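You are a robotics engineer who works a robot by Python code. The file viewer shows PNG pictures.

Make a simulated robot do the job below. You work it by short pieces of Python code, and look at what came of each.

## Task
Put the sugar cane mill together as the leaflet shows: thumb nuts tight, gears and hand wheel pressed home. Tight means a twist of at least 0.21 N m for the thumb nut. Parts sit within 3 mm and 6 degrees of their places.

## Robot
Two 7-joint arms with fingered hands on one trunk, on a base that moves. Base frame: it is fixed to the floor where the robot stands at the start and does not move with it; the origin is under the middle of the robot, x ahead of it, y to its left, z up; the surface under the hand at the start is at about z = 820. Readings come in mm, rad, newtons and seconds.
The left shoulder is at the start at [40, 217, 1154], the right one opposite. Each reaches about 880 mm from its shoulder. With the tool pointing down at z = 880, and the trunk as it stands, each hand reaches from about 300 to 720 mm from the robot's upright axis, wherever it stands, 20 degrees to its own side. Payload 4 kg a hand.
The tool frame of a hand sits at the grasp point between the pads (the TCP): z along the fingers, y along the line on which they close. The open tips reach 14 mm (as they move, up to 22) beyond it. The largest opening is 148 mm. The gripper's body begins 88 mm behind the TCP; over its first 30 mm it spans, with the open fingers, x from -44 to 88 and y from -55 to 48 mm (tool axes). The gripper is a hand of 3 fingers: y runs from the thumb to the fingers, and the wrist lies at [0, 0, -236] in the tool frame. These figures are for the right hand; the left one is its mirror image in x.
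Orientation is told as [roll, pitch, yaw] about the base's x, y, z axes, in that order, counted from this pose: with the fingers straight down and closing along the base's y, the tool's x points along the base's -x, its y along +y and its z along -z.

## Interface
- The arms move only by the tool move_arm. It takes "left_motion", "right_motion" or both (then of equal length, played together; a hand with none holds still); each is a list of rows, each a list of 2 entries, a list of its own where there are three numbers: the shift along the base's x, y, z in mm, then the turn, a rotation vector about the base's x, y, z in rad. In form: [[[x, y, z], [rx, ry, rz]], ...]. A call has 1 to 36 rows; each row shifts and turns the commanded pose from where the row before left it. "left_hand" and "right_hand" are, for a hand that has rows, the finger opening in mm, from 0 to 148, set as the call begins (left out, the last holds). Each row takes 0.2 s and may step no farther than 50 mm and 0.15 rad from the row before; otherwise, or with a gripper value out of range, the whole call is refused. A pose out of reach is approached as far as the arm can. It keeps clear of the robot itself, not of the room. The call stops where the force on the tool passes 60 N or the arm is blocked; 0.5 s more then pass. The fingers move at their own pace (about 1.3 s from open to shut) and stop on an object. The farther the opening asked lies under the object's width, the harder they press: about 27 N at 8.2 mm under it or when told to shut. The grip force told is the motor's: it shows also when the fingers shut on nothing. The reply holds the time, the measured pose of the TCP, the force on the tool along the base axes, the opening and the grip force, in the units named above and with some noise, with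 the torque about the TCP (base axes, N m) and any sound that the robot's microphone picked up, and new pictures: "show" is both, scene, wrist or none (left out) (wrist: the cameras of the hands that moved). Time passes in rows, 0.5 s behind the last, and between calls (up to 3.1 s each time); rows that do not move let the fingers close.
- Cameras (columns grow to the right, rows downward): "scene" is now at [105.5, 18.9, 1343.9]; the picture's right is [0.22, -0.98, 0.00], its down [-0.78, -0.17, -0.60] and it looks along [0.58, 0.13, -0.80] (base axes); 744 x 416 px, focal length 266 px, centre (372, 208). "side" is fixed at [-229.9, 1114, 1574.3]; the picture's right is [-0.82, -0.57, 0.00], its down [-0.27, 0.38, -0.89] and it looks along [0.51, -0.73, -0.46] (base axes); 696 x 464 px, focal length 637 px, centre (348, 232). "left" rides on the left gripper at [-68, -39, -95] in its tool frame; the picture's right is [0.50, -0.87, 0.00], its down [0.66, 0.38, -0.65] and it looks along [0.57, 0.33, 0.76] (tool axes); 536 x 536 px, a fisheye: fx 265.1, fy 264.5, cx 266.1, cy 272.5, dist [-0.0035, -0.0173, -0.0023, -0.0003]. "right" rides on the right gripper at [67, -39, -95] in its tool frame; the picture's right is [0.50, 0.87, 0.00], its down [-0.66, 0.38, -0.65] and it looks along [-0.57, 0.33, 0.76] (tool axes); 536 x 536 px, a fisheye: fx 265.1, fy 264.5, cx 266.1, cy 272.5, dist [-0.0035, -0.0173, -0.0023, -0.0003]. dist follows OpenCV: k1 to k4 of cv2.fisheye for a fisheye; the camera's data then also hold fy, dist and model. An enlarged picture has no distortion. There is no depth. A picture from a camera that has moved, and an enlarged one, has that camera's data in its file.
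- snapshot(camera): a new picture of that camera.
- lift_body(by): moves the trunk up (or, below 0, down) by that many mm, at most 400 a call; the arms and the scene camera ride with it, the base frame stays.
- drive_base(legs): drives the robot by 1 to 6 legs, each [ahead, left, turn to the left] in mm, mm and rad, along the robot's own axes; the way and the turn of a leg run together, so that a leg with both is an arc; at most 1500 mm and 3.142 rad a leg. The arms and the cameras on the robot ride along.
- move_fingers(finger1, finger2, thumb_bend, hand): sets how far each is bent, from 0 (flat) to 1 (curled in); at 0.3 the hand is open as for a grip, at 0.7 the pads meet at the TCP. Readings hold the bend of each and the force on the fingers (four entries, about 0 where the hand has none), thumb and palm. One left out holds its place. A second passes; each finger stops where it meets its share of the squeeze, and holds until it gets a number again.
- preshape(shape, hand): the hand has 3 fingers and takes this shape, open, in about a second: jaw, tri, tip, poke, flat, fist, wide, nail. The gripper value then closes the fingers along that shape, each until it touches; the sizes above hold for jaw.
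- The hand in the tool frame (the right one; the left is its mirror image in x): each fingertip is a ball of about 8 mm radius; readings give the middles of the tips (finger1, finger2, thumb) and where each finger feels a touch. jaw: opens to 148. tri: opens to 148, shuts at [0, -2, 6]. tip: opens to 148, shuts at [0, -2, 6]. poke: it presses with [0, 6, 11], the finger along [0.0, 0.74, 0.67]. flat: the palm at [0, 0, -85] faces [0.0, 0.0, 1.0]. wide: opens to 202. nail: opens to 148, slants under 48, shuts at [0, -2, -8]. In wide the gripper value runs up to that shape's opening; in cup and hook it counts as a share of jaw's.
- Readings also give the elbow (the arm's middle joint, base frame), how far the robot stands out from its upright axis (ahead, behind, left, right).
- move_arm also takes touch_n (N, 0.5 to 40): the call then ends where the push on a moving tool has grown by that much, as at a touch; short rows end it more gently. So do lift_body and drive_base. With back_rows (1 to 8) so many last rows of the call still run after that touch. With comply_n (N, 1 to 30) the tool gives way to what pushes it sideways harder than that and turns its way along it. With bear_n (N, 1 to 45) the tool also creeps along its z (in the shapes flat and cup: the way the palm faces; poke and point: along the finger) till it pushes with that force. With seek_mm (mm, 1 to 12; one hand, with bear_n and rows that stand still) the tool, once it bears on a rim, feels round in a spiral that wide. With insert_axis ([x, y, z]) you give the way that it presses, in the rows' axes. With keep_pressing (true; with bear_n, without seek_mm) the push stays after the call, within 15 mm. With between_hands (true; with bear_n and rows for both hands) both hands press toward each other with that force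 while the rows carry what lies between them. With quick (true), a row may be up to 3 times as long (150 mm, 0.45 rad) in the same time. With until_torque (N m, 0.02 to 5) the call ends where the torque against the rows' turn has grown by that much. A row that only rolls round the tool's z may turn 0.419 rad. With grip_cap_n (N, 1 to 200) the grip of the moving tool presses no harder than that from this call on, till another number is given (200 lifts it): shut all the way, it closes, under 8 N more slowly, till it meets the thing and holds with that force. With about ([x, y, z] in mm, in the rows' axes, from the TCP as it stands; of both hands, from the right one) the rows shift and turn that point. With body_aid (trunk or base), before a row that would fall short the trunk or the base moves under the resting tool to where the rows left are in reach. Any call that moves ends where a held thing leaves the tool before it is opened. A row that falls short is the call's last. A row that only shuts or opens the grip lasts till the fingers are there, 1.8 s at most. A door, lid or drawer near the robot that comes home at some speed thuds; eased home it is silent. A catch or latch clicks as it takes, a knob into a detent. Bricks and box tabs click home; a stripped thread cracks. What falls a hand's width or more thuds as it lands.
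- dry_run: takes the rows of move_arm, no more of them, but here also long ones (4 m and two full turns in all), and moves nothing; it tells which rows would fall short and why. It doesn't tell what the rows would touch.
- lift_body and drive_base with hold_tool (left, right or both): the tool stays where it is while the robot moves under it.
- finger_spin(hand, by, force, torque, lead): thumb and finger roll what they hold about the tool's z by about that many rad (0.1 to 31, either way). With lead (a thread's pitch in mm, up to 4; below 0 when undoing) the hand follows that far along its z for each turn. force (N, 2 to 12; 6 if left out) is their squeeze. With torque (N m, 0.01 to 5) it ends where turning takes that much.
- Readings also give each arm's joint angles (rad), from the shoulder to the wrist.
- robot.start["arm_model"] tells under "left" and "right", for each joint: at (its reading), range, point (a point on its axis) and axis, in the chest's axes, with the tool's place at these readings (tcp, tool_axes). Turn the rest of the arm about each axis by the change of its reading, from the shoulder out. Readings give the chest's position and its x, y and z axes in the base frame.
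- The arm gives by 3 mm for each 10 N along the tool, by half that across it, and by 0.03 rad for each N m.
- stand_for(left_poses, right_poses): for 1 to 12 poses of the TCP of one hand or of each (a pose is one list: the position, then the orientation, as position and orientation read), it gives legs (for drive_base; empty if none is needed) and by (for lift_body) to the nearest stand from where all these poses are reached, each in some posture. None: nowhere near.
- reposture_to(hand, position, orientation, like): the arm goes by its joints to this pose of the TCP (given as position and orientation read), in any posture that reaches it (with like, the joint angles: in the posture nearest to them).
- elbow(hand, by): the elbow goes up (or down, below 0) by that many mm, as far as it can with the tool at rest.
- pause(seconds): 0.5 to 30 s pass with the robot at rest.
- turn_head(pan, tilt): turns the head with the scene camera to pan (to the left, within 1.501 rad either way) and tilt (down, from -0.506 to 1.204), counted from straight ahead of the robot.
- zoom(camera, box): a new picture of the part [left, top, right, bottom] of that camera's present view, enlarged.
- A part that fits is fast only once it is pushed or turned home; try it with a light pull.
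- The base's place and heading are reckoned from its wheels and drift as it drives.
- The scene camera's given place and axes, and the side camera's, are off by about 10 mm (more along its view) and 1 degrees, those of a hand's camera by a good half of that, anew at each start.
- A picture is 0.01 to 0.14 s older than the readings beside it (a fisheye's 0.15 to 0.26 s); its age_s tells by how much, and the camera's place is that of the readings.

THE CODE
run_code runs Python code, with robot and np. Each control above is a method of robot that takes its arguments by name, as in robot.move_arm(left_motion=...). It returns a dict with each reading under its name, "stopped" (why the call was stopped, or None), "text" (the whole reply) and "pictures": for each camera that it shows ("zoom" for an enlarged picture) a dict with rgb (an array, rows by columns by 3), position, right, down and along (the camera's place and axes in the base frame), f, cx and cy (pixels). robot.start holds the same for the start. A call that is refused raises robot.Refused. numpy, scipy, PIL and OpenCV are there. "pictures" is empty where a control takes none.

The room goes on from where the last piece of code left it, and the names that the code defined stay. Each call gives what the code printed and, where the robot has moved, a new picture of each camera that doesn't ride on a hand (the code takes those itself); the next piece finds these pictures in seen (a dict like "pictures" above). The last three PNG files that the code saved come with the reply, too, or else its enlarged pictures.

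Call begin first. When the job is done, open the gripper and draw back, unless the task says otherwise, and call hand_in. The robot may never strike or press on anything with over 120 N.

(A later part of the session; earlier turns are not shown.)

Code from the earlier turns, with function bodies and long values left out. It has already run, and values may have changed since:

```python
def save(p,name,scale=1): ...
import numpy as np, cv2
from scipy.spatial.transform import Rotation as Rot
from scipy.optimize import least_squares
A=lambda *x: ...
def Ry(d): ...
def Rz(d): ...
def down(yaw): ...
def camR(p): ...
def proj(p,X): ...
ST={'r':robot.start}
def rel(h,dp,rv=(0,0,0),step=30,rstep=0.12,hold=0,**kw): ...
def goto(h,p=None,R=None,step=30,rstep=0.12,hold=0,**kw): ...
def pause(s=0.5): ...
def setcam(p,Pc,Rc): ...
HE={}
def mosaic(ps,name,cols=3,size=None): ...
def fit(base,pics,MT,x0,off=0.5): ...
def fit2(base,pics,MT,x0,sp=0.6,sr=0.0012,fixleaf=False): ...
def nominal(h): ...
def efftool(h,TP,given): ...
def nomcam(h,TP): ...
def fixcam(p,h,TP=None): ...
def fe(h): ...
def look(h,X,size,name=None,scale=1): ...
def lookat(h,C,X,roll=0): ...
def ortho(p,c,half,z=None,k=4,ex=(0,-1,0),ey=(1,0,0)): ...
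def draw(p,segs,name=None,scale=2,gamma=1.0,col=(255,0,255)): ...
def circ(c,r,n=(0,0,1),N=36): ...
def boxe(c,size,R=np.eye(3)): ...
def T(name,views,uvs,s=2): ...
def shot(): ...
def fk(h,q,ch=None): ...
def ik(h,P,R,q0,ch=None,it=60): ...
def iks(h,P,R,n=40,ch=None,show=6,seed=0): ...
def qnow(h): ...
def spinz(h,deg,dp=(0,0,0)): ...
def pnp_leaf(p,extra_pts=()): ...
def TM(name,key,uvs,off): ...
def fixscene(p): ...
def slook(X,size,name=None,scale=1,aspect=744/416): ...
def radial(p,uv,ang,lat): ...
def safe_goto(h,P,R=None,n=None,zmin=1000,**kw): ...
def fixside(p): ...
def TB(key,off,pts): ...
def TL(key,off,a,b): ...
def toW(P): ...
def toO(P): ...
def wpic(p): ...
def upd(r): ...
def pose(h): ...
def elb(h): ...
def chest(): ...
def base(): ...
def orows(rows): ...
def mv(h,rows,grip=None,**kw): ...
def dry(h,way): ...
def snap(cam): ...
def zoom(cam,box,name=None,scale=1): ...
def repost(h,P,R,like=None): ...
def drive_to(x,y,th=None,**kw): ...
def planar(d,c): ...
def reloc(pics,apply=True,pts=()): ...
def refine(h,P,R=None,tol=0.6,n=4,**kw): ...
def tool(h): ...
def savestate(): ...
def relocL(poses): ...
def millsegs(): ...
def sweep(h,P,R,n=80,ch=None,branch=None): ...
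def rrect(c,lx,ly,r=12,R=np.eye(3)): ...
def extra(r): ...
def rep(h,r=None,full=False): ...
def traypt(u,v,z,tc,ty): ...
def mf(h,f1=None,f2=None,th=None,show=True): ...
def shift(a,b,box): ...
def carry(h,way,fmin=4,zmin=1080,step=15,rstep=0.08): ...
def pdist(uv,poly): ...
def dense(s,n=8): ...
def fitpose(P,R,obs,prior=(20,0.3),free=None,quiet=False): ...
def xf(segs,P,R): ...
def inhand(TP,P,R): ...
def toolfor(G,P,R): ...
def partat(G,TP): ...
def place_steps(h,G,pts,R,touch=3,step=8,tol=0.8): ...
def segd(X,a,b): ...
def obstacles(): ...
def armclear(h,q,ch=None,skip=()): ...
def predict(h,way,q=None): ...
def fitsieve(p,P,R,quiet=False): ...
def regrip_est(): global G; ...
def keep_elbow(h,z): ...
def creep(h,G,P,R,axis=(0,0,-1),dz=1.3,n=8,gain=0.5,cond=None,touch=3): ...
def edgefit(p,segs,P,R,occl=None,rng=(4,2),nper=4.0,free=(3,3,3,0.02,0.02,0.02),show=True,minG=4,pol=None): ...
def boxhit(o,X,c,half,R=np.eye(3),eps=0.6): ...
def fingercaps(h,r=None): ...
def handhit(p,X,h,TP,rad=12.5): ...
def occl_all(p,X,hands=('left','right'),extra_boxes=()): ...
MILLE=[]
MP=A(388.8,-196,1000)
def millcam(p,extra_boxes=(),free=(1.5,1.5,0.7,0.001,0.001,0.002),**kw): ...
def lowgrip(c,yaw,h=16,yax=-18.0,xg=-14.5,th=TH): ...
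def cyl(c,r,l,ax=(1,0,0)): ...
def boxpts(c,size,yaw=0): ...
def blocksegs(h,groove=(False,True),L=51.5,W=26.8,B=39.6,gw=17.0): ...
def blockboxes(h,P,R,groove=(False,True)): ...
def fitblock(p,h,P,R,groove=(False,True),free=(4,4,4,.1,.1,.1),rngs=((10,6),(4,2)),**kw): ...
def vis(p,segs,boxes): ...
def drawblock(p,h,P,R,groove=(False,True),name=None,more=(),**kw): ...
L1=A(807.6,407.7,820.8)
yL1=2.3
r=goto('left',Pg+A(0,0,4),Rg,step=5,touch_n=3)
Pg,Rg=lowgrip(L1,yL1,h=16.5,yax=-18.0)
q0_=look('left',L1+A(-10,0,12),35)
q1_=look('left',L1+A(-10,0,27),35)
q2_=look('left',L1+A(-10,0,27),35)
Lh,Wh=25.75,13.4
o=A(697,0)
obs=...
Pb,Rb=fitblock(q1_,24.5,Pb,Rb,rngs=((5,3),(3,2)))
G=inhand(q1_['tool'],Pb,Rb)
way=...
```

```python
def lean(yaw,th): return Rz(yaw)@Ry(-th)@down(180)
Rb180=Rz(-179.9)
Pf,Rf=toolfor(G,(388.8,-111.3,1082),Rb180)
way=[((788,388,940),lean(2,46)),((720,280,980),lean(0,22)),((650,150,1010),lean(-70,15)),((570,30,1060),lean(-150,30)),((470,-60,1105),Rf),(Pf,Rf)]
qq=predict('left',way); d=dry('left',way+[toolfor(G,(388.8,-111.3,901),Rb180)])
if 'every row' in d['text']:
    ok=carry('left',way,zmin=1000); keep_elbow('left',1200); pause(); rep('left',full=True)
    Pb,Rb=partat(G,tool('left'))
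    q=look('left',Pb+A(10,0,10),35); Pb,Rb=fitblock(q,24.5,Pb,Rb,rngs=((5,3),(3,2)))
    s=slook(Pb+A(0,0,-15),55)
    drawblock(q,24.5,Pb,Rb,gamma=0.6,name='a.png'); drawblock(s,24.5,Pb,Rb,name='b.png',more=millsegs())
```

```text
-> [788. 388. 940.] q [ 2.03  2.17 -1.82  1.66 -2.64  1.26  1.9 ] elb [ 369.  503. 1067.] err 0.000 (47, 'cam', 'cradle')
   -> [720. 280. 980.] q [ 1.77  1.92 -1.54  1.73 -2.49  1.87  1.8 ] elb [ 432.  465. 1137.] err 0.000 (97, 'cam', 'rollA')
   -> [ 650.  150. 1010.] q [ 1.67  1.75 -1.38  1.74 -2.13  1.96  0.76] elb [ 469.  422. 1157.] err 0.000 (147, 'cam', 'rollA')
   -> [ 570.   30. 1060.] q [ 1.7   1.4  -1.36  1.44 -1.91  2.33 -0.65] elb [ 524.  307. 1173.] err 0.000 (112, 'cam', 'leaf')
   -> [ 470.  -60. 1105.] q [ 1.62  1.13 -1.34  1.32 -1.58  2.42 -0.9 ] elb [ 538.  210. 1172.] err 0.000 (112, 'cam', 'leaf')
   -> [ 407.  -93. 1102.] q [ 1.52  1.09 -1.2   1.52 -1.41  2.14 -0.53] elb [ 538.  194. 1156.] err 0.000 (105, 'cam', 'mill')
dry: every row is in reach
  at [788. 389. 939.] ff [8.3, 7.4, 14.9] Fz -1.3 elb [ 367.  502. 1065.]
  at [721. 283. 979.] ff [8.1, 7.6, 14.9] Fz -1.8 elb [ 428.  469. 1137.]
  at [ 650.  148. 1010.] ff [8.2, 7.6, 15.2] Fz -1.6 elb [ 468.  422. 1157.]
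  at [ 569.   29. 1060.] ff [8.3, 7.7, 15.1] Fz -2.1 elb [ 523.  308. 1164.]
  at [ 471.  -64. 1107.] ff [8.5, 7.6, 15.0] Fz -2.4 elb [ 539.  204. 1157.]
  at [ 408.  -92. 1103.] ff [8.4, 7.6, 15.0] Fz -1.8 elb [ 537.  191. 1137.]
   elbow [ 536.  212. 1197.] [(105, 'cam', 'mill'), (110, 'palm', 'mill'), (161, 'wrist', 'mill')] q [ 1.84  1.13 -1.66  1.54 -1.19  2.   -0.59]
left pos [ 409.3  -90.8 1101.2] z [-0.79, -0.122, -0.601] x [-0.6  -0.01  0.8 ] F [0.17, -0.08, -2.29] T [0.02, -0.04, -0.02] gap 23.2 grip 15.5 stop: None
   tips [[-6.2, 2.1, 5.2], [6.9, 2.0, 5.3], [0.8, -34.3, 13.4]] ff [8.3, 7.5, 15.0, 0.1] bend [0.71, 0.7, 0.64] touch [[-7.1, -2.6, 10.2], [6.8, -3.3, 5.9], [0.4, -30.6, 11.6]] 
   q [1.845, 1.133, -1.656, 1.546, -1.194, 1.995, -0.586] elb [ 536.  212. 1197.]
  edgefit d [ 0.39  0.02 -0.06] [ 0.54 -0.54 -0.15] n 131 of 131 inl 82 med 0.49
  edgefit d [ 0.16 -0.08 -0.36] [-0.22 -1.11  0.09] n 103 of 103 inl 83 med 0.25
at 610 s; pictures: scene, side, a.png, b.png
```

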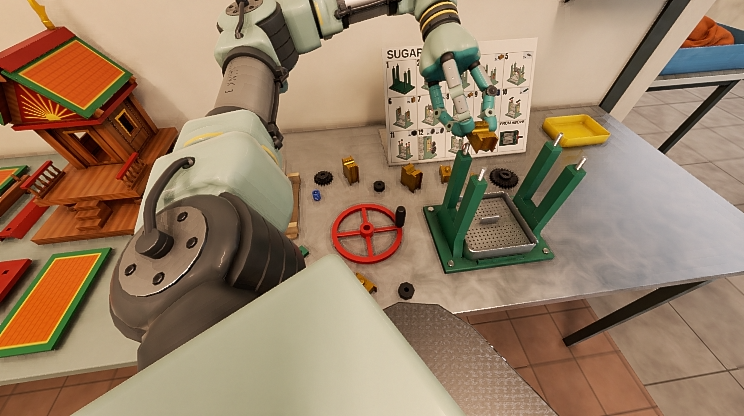

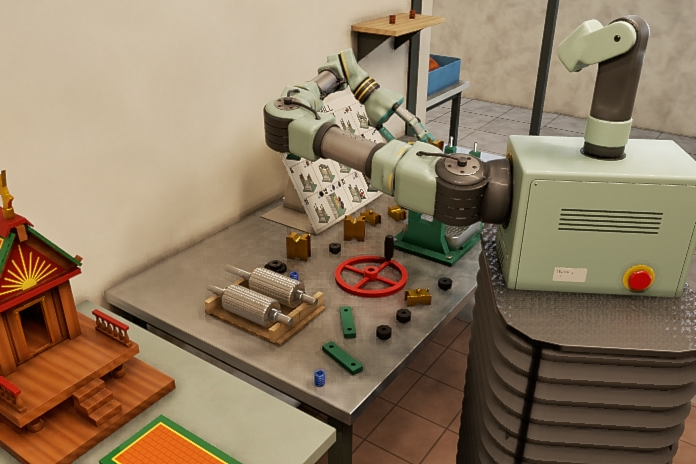

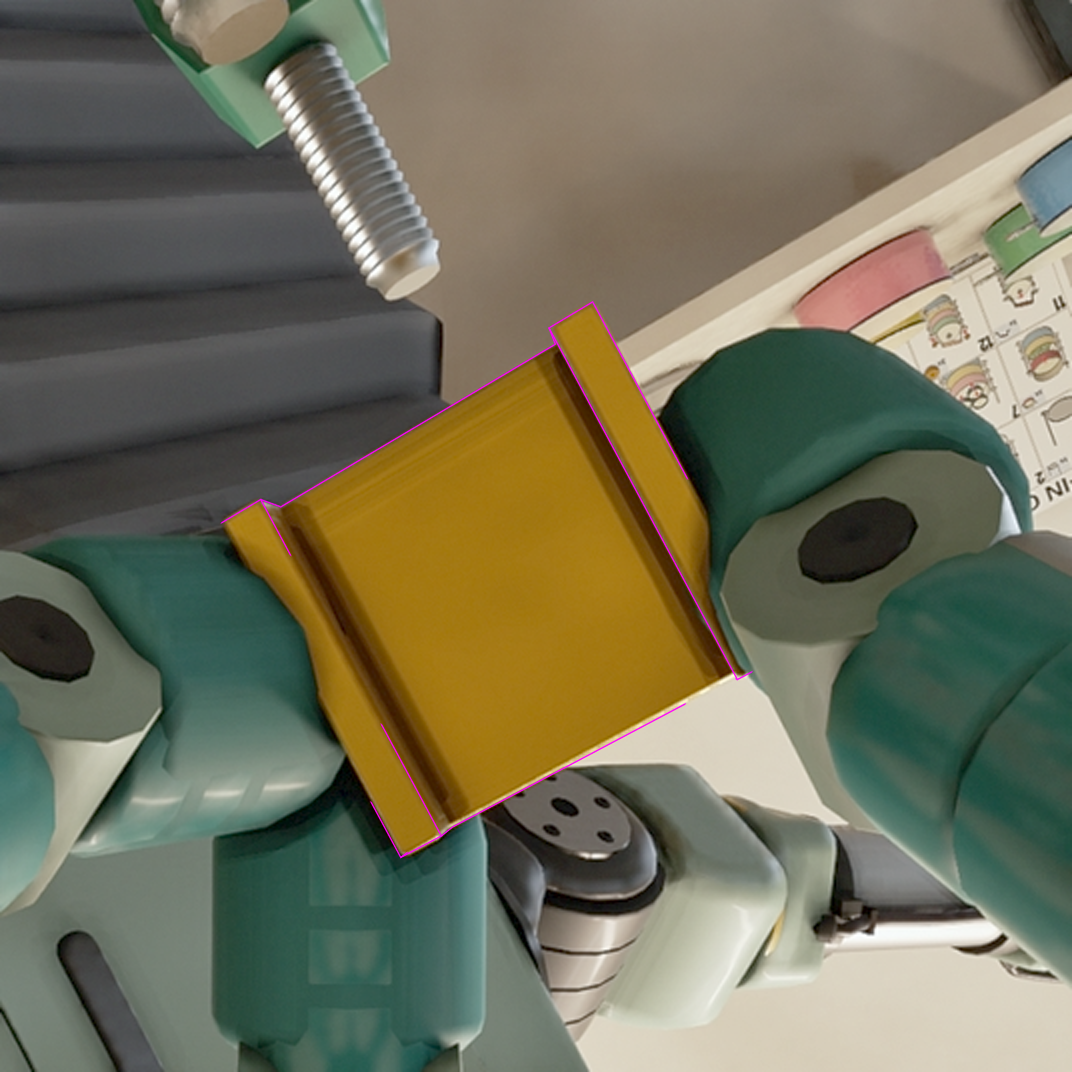

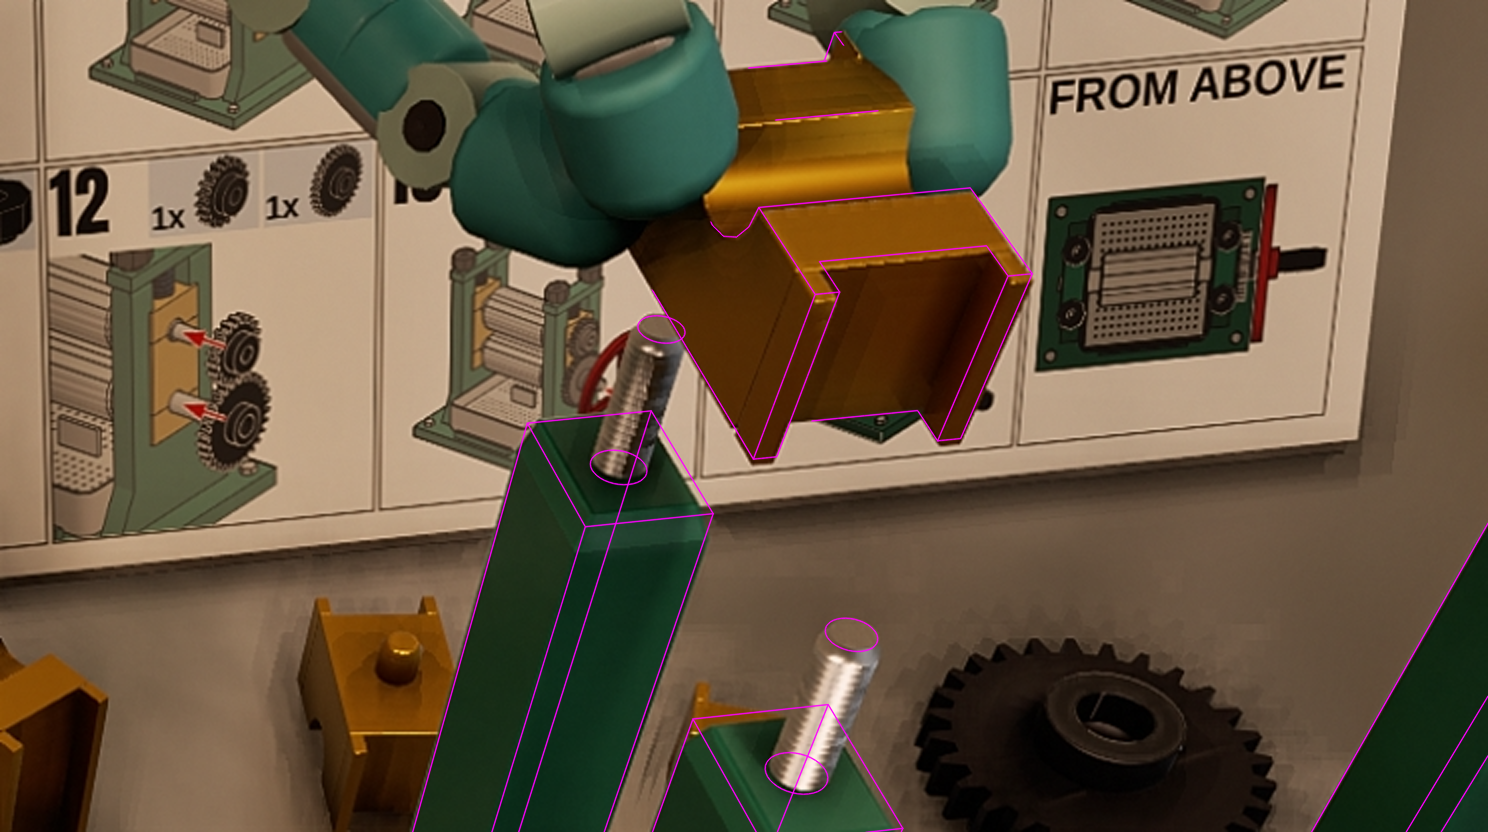

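```python
lib10=r'''
def samples(segs,nper):
    X=[];Tn=[]
    for s in segs:
        s=A(s)
        for a,b in zip(s[:-1],s[1:]):
            L=np.linalg.norm(b-a); n=max(1,int(L/nper))
            if L<1e-6: continue
            for t in (np.arange(n)+.5)/n: X.append(a+(b-a)*t); Tn.append((b-a)/L)
    return np.array(X),np.array(Tn)
def findedges(p,im,X,Tn,rg,minG=4):
    uv=proj(p,X); t=proj(p,X+0.2*Tn)-uv; t/=np.maximum(np.linalg.norm(t,axis=1),1e-9)[:,None]; nn=np.c_[-t[:,1],t[:,0]]
    ds=np.arange(-rg-1,rg+1.01,0.25); prof=0
    for o in(-1.5,0,1.5):
        Q=np.clip(uv[:,None]+nn[:,None]*ds[None,:,None]+t[:,None]*o-0.5,-1e4,1e4).astype(np.float32)
        prof=prof+cv2.remap(im,Q[...,0],Q[...,1],cv2.INTER_CUBIC)/3
    g=np.linalg.norm(prof[:,6:]-prof[:,:-6],axis=2); dd=ds[3:-3]
    j=(g*np.exp(-0.5*(dd/(1.2*rg))**2)).argmax(1); H_,W2=im.shape[:2]
    u=(g[np.arange(len(j)),j]>minG)&(j>0)&(j<len(dd)-1)&(uv[:,0]>6)&(uv[:,1]>6)&(uv[:,0]<W2-6)&(uv[:,1]<H_-6)&((X-p['position'])@p['along']>5)
    return u,uv+nn*dd[j][:,None],nn
def jointfit(pics,segs,P,R,boxes=None,ref=None,rng=(1.6,1.0,0.6),free=(3,3,3,.06,.06,.06),nper=1.5,show=True,hands=('left','right')):
    """part pose from several pictures; each camera may be a little off, and is tied to the mill's edges. rng in mm"""
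    ref=xf(MILLE,MP,Rz(0.1)) if ref is None else ref
    X,Tn=samples(segs,nper); P=A(P); cams=sorted(set(p.get('cam') or p.get('hand') for p in pics))
    XM,TM_=samples(ref,3.0) if len(ref) else (np.zeros((0,3)),np.zeros((0,3)))
    ims=[cv2.GaussianBlur(np.asarray(p['rgb']).astype(np.float32),(0,0),0.7) for p in pics]
    x=np.zeros(6+6*len(cams))
    part=lambda x:(P+x[:3],Rot.from_rotvec(x[3:6]).as_matrix()@R)
    def cam(x,p):
        k=cams.index(p.get('cam') or p.get('hand')); d=x[6+6*k:12+6*k]
        return setcam(dict(p),A(p['position'])+d[:3],Rot.from_rotvec(d[3:]).as_matrix()@camR(p))
    for rg in rng:
        Pp,Rp=part(x); bx=boxes(Pp,Rp) if boxes else []; M=[]
        for p,im in zip(pics,ims):
            c=cam(x,p); k=np.linalg.norm(Pp-c['position'])/c['f']; k*=max(0.3,((Pp-c['position'])@c['along']/np.linalg.norm(Pp-c['position'])))**1.5
            for isp,Xs,Ts in((1,X,Tn),(0,XM,TM_)):
                if len(Xs)==0: continue
                Xw,Tw=(Xs@Rp.T+Pp,Ts@Rp.T) if isp else (Xs,Ts)
                v=~occl_all(c,Xw,hands=hands,extra_boxes=bx)
                if v.sum()==0: continue
                u,tg,nn=findedges(c,im,Xw[v],Tw[v],max(2,rg/k))
                if u.sum(): M.append((p,isp,Xs[v][u],tg[u],nn[u],1/max(0.7,0.15/k)))
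        def f(x):
            Pp,Rp=part(x); o=[]
            for p,isp,Xs,tg,nn,w in M:
                r=((proj(cam(x,p),Xs@Rp.T+Pp if isp else Xs)-tg)*nn).sum(1)*w
                o.append(0.4*np.sign(r)*np.sqrt(np.log1p(r*r)))
            return np.concatenate(o+[x[:6]/A(free)]+[x[6+6*k:12+6*k]/A(0.8,0.8,0.7,.0012,.0012,.0012) for k in range(len(cams))])
        s=least_squares(f,x,x_scale=np.tile([1,1,1,.01,.01,.01],1+len(cams))); x=s.x
    Pp,Rp=part(x); out=[cam(x,p) for p in pics]
    for c,p in zip(out,pics):
        if 'tool' in p: t,Rc=HE[p['hand']]; Rt=camR(c)@Rc.T; c['tool']=(c['position']-Rt@t,Rt)
    if show: print('  joint',Pp,'d',x[:3],np.degrees(x[3:6]),'cams',{c:x[6+6*k:9+6*k].round(1).tolist() for k,c in enumerate(cams)},'n',[(len(m[2]),'P' if m[1] else 'M') for m in M])
    return Pp,Rp,out
def ang(R,Rd): return np.degrees(Rot.from_matrix(R@Rd.T).as_rotvec())
def blockest(h,hh,groove,G,Rd,draw_=False,rng=(1.6,1.0,0.6)):
    pause(); Pb,Rb=partat(G,tool(h))
    pics=[look(h,Pb+A(0,0,hh/2),45 if hh<30 else 55),look(h,A(Pb[0],Pb[1],min(Pb[2],1000)),75),slook(Pb+A(0,0,hh/2-15),60)]
    Pb,Rb,out=jointfit(pics,blocksegs(hh,groove),Pb,Rb,boxes=lambda P,R:blockboxes(hh,P,R,groove),rng=rng)
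    print('  block',Pb,'tilt',ang(Rb,Rd))
    if draw_:
        mosaic([drawblock(c,hh,Pb,Rb,groove,gamma=0.7,scale=1.38,more=vis(c,xf(MILLE,MP,Rz(0.1)),blockboxes(hh,Pb,Rb,groove))) for c in out[:2]],'a.png',2)
        drawblock(out[2],hh,Pb,Rb,groove,'b.png',more=vis(out[2],xf(MILLE,MP,Rz(0.1)),blockboxes(hh,Pb,Rb,groove)))
    return Pb,Rb,inhand(out[0]['tool'],Pb,Rb),out
def movepart(h,Pb,Rb,P,R,gain=1.0,gainR=None,step=4,**kw):
    """move the tool so that the part goes from (Pb,Rb) to (P,R); gain acts on the sideways part"""
    Pt,Rt=pose(h); dR=Rot.from_rotvec((gain if gainR is None else gainR)*Rot.from_matrix(R@Rb.T).as_rotvec()).as_matrix()
    g=A(gain,gain,1) if np.isscalar(gain) else A(gain)
    Pn=Pb+g*(A(P)-Pb); dp=Pn+dR@(Pt-Pb)-Pt
    return rel(h,dp,Rot.from_matrix(dR).as_rotvec(),step=step,rstep=0.05,**kw)
'''
open('lib10.py','w').write(lib10); exec(lib10)
LOW=(False,True)
G=inhand(q['tool'],Pb,Rb)
Pb,Rb,G,out=blockest('left',24.5,LOW,G,Rb180)
SL=A(388.8,-111.3,0); SR=A(388.9,-280.7,0)
r=movepart('left',Pb,Rb,SL+A(0,0,1066),Rb180,touch_n=2)
Pb,Rb,G,out=blockest('left',24.5,LOW,G,Rb180)
r=movepart('left',Pb,Rb,SL+A(0,0,1044),Rb180,touch_n=2)
Pb,Rb,G,out=blockest('left',24.5,LOW,G,Rb180,True); rep('left')
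```

```text
joint [ 390.65 -108.7  1080.59] d [-0.58  0.16 -0.31] [-0.06 -0.97 -0.07] cams {'left': [-0.7, 0.2, -0.1], 'scene': [0.6, -0.6, -0.9]} n [(86, 'P'), (23, 'M'), (86, 'P'), (111, 'M'), (203, 'P'), (115, 'M')]
  block [ 390.65 -108.7  1080.59] tilt [ 0.25 -2.53 -0.02]
  joint [ 388.18 -110.45 1066.31] d [-0.54 -0.75 -0.79] [-0.05 -0.74  0.29] cams {'left': [0.0, -0.5, -0.4], 'scene': [0.5, -0.7, -0.7]} n [(85, 'P'), (27, 'M'), (84, 'P'), (232, 'M'), (194, 'P'), (143, 'M')]
  block [ 388.18 -110.45 1066.31] tilt [-0.21 -0.66  0.28]
  joint [ 389.66 -110.84 1042.91] d [-1.2  -0.1  -0.24] [0.23 0.28 0.29] cams {'left': [-1.2, 0.1, -0.3], 'scene': [0.4, -0.7, -0.8]} n [(84, 'P'), (27, 'M'), (85, 'P'), (132, 'M'), (196, 'P'), (178, 'M')]
  block [ 389.66 -110.84 1042.91] tilt [0.25 0.11 0.47]
left pos [ 409.7  -93.  1063.6] z [-0.821, -0.122, -0.558] x [-0.56 -0.    0.83] F [0.11, 0.16, -2.09] T [0.03, -0.05, 0.0] gap 23.1 grip 16.6 stop: None
at 614 s; pictures: scene, side, a.png, b.png
```

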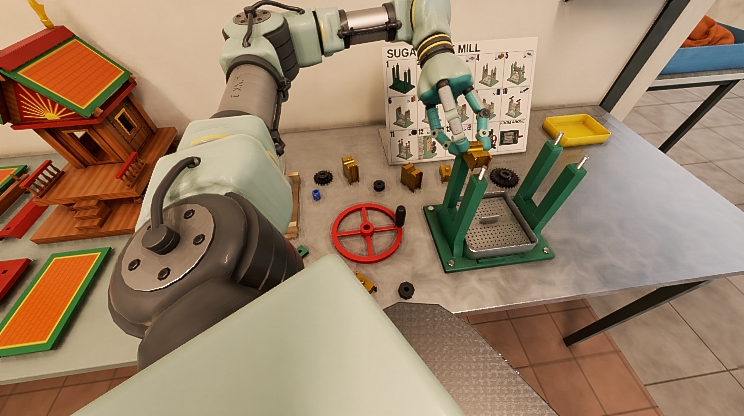

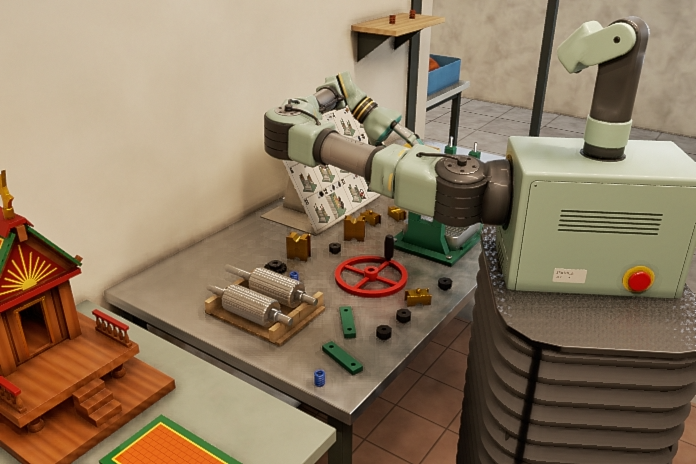

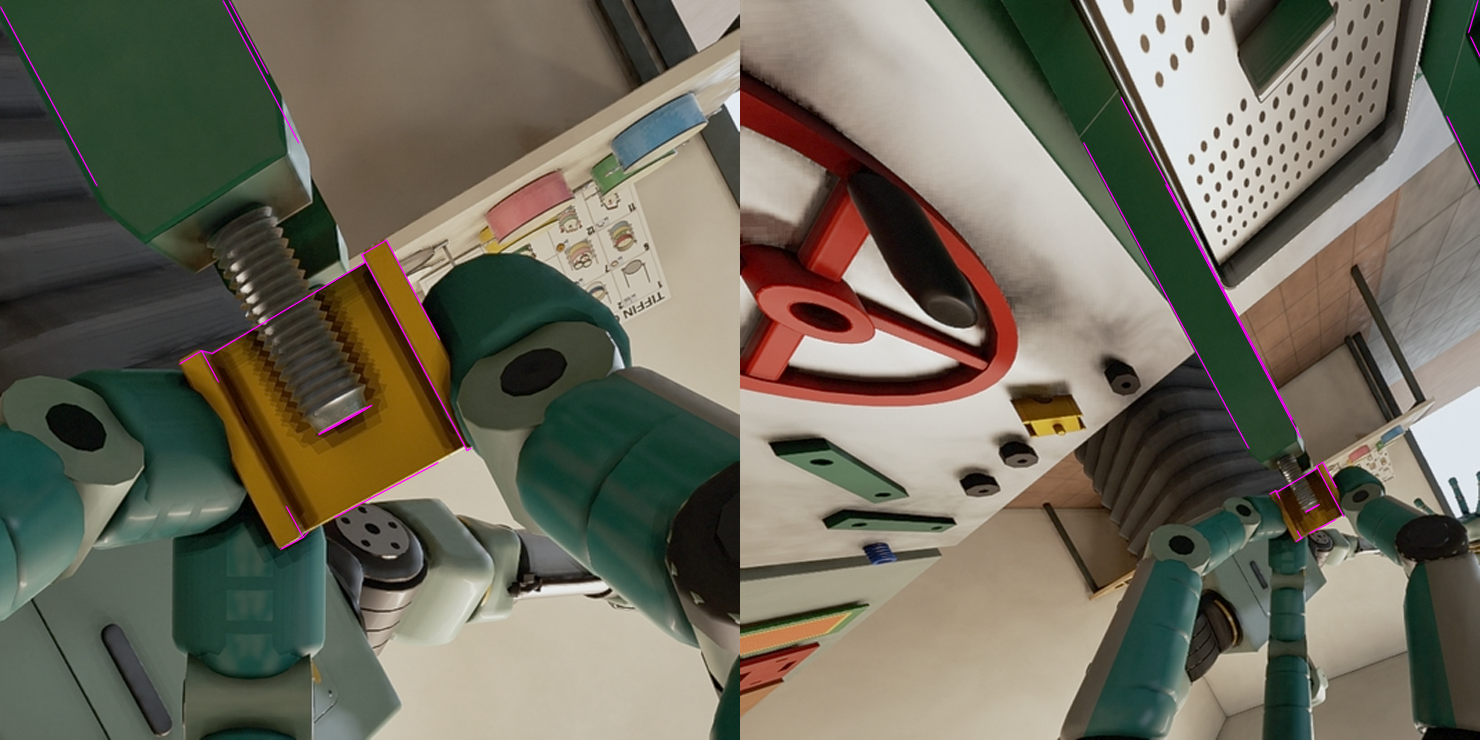

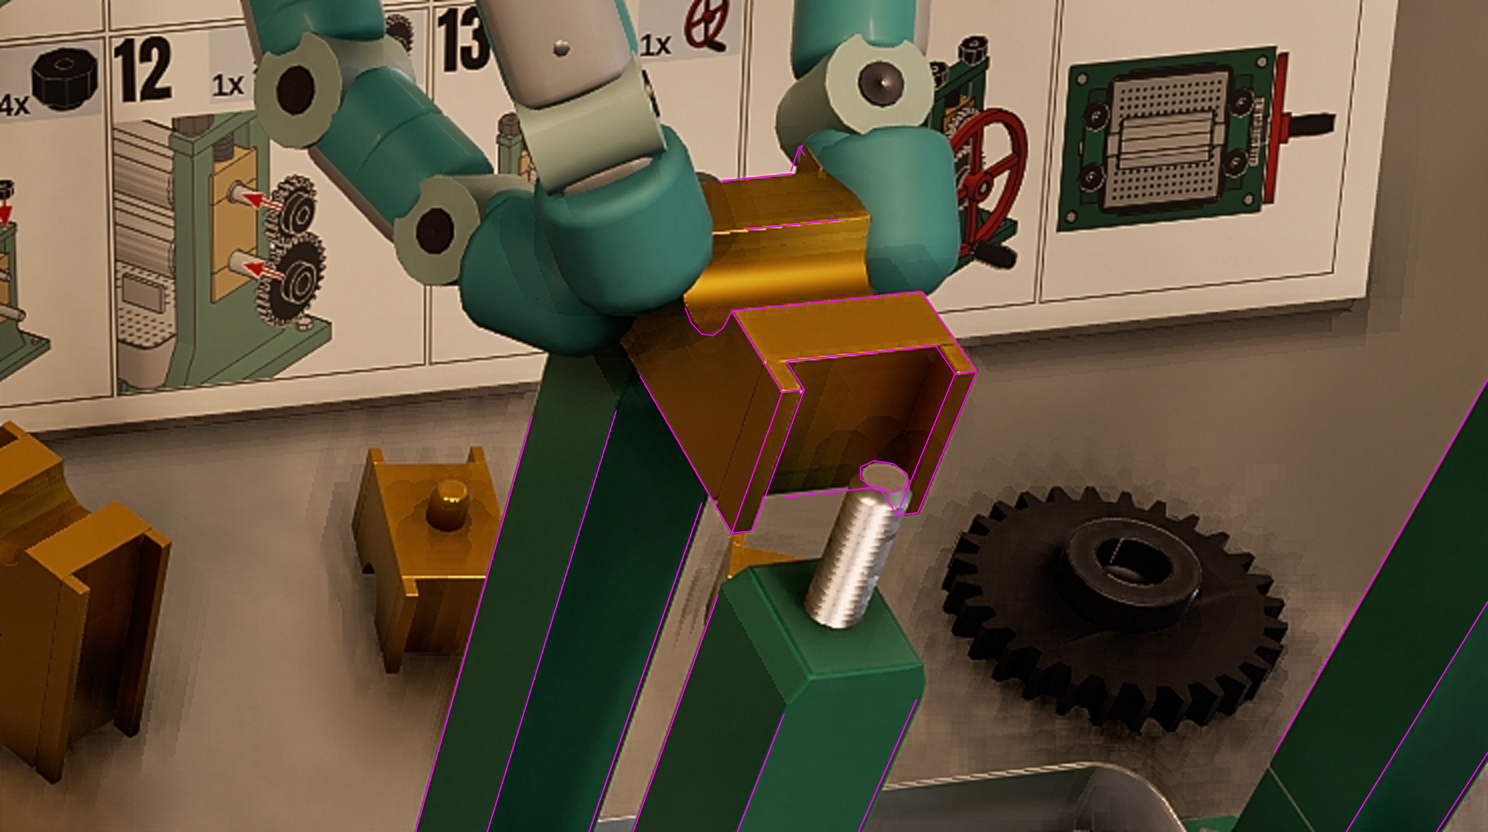

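```python
def slide(h,G,S_,R,zs,touch=4,step=3,gain=0.6,gainR=0.0):
    for z in zs:
        Pq,Rq=partat(G,tool(h)); Fm=A(ST['r'].get(h+'_mean force',(0,0,0)))
        tgt=A(S_[0],S_[1],z)+0.12*A(Fm[0],Fm[1],0)*(np.hypot(*Fm[:2])>1.0)/gain
        r=movepart(h,Pq,Rq,tgt,R,gain=gain,gainR=gainR,step=step,touch_n=touch); pause(0.6)
        Pq,Rq=partat(G,tool(h)); rr=ST['r']; print('  slide',Pq,'F',rr[h+'_mean force'],'T',rr[h+'_torque'],'ff',[rr[h+'_finger forces'][i] for i in(0,1,4)],'elb',elb(h)[2].round(0),r['stopped'] or '')
        if r['stopped']: return False
    return True
ok=slide('left',G,SL,Rb180,[1038,1033,1028,1022,1014,1005],step=2)
Pb,Rb,G,out=blockest('left',24.5,LOW,G,Rb180,True)
```

```text
slide [ 387.48 -111.17 1037.44] F [0.4, -0.29, -2.0] T [0.07, -0.02, -0.01] ff [8.5, 7.6, 15.0] elb 1180.0 
  slide [ 388.68 -112.56 1032.81] F [-0.13, -0.41, -1.84] T [0.05, -0.05, 0.03] ff [8.5, 7.5, 15.0] elb 1178.0 
  slide [ 388.67 -111.76 1029.  ] F [0.94, -0.03, -1.65] T [0.01, -0.03, 0.01] ff [8.2, 7.8, 15.0] elb 1178.0 
  slide [ 388.61 -111.05 1021.36] F [0.44, 0.21, -1.99] T [0.01, -0.04, 0.02] ff [8.4, 7.8, 15.2] elb 1172.0 
  slide [ 389.59 -111.62 1014.47] F [0.28, -0.13, -2.07] T [0.03, -0.04, 0.01] ff [8.2, 7.8, 15.3] elb 1172.0 
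  slide [ 389.26 -110.65 1003.91] F [0.25, -0.81, -2.0] T [0.03, -0.01, 0.06] ff [8.2, 7.9, 15.5] elb 1166.0 
  joint [ 388.38 -110.8  1004.32] d [-0.88 -0.15  0.31] [-0.28 -0.43  0.07] cams {'left': [-1.9, 0.4, 0.5], 'scene': [0.1, -0.7, -0.6]} n [(41, 'P'), (55, 'M'), (40, 'P'), (115, 'M'), (139, 'P'), (171, 'M')]
  block [ 388.38 -110.8  1004.32] tilt [ 0.06 -0.31  0.12]
at 625 s; pictures: scene, side, a.png, b.png
```

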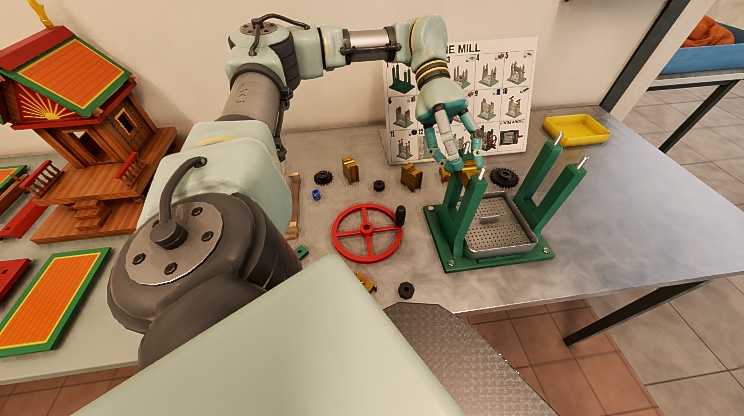

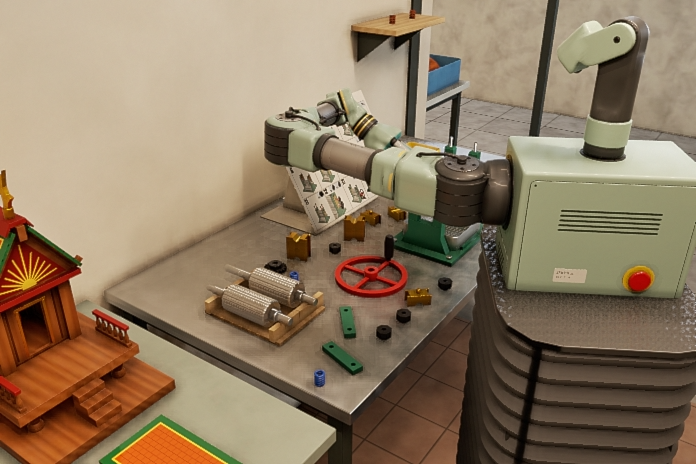

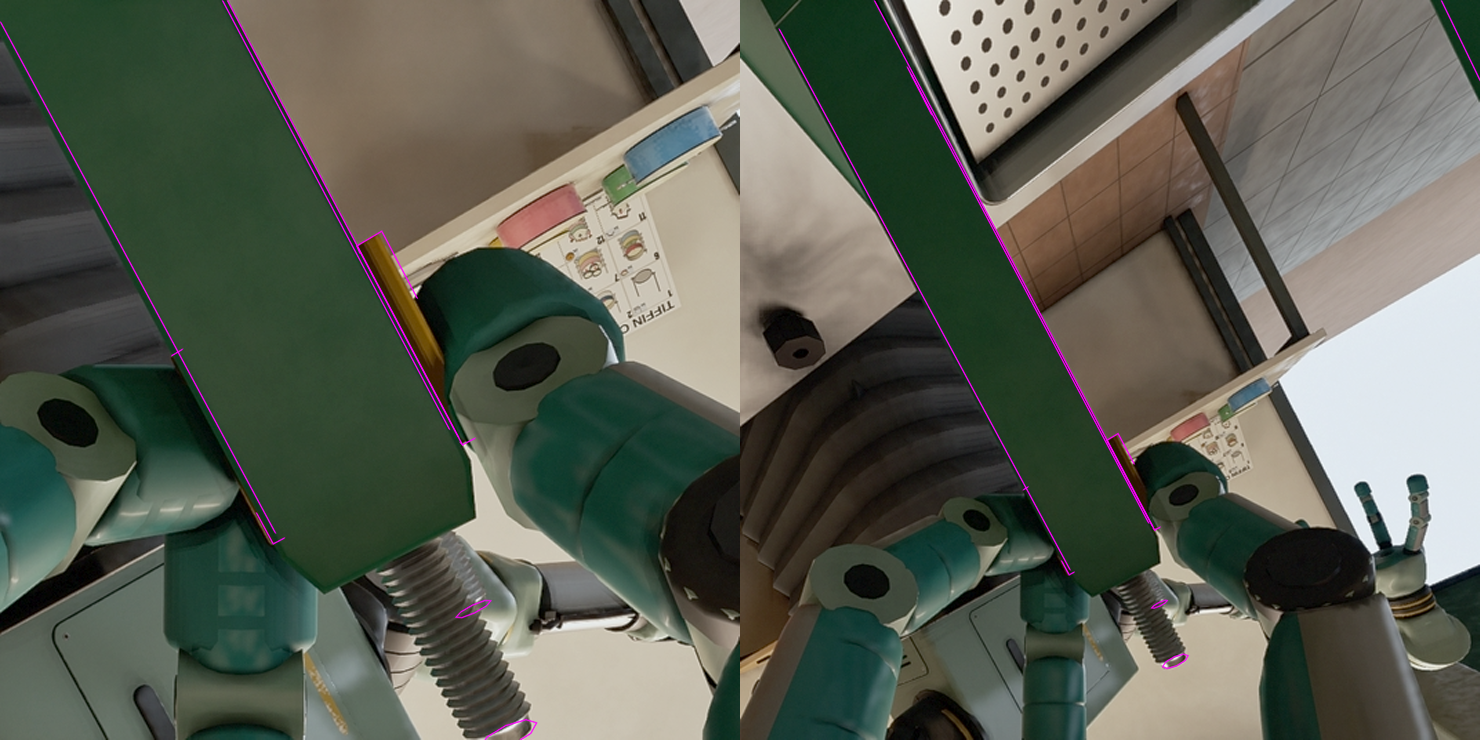

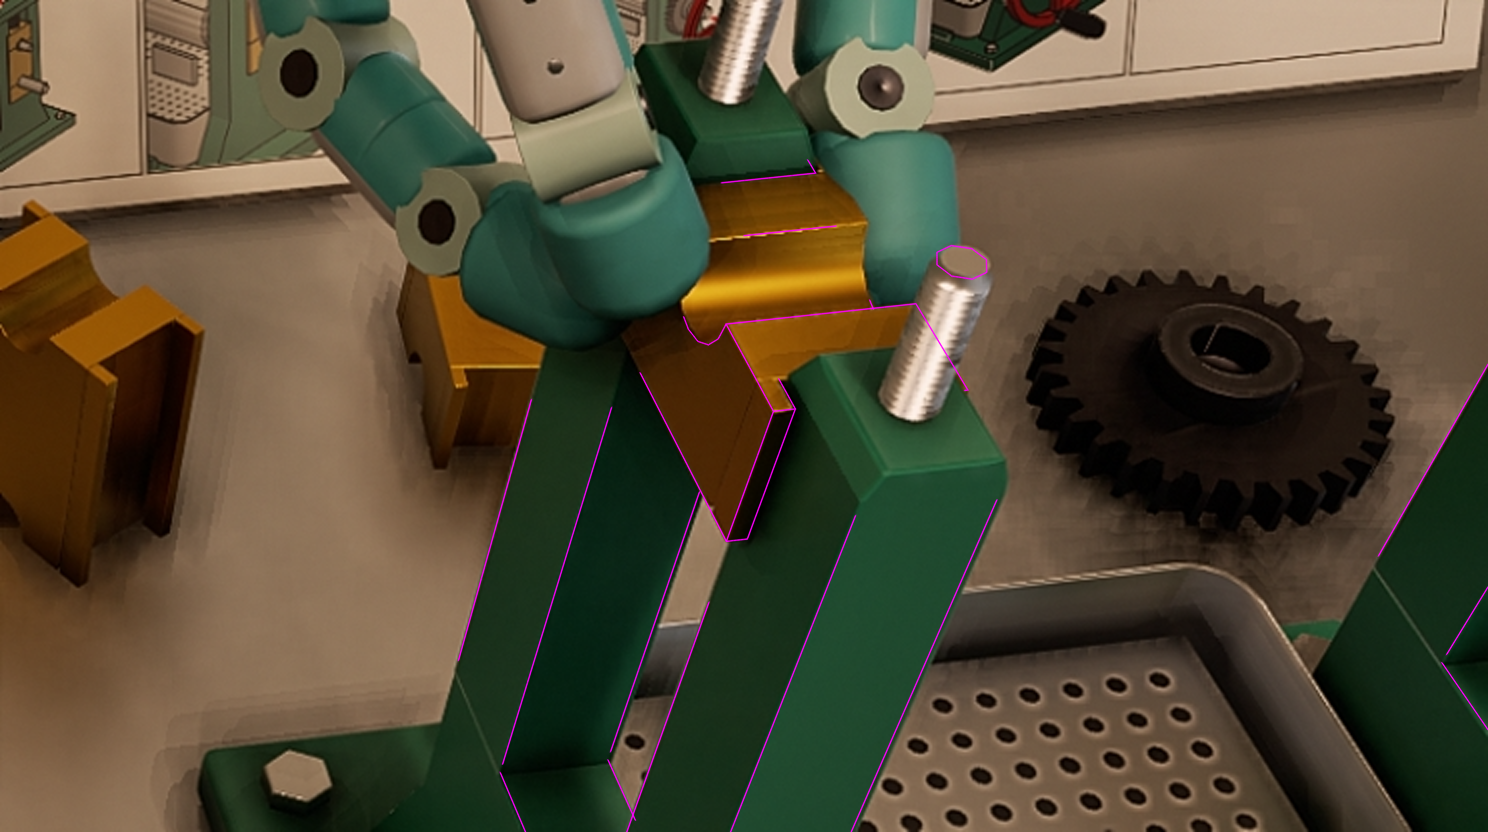

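```python
import glob, time
import types
names=[k for k,v in globals().items() if isinstance(v,types.FunctionType)]
import dis
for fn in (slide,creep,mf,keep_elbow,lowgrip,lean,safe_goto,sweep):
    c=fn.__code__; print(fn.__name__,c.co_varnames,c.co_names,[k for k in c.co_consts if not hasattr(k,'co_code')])
Pb,Rb,G2,out=blockest('left',24.5,LOW,G,Rb180,True)
print(G[0],G2[0]); rep('left',full=True); print(armclear('left',qnow('left')))
```

```text
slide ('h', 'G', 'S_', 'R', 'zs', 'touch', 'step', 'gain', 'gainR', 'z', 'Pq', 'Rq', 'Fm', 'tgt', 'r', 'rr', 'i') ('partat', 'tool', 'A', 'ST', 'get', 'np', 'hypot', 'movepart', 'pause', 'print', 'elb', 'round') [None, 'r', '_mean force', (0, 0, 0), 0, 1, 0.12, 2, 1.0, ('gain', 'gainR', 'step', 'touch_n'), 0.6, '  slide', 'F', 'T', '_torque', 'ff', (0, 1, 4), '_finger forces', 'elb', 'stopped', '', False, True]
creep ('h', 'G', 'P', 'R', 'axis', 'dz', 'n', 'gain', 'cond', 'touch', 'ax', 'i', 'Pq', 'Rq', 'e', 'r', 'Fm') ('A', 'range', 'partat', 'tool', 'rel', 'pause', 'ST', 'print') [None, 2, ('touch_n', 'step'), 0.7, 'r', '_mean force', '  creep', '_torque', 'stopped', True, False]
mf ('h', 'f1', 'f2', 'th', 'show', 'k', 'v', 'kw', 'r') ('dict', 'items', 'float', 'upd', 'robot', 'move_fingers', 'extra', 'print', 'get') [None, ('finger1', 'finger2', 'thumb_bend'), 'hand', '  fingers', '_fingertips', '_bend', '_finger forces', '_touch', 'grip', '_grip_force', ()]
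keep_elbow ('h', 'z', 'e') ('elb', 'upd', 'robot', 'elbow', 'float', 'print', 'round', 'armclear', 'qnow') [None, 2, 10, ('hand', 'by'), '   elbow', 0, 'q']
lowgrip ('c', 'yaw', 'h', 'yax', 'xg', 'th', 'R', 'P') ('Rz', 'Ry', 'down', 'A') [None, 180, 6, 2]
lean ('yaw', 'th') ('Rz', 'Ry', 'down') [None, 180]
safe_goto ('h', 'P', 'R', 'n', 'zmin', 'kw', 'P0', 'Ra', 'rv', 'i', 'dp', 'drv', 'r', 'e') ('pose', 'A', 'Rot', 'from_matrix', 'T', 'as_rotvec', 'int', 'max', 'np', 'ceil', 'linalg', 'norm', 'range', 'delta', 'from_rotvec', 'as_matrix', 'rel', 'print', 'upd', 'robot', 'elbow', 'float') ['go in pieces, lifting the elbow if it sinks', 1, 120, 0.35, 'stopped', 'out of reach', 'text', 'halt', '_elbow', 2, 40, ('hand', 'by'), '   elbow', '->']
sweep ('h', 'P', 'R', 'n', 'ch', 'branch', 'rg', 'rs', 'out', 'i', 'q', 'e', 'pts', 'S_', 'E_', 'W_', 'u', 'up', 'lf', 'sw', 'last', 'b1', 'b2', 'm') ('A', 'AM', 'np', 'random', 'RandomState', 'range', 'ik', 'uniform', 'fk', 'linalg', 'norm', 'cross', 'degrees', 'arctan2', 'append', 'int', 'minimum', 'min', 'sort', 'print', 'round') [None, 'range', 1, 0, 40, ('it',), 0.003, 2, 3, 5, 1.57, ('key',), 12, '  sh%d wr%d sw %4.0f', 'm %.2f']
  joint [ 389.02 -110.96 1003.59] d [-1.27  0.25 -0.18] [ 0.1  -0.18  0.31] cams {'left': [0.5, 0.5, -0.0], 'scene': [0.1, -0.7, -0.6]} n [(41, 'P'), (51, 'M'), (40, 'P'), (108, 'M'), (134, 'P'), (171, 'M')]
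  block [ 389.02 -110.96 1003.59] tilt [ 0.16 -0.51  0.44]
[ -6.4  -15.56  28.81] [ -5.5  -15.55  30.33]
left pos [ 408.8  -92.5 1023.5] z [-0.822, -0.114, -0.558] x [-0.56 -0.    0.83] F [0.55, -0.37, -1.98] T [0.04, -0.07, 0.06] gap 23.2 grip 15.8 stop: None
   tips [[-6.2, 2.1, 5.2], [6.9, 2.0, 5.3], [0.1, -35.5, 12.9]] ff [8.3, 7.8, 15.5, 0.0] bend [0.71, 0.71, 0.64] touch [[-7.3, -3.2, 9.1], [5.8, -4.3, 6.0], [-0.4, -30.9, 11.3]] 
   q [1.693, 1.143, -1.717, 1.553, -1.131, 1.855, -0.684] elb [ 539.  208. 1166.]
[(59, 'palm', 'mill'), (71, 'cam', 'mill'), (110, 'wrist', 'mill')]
at 626 s; pictures: scene, side, a.png, b.png
```

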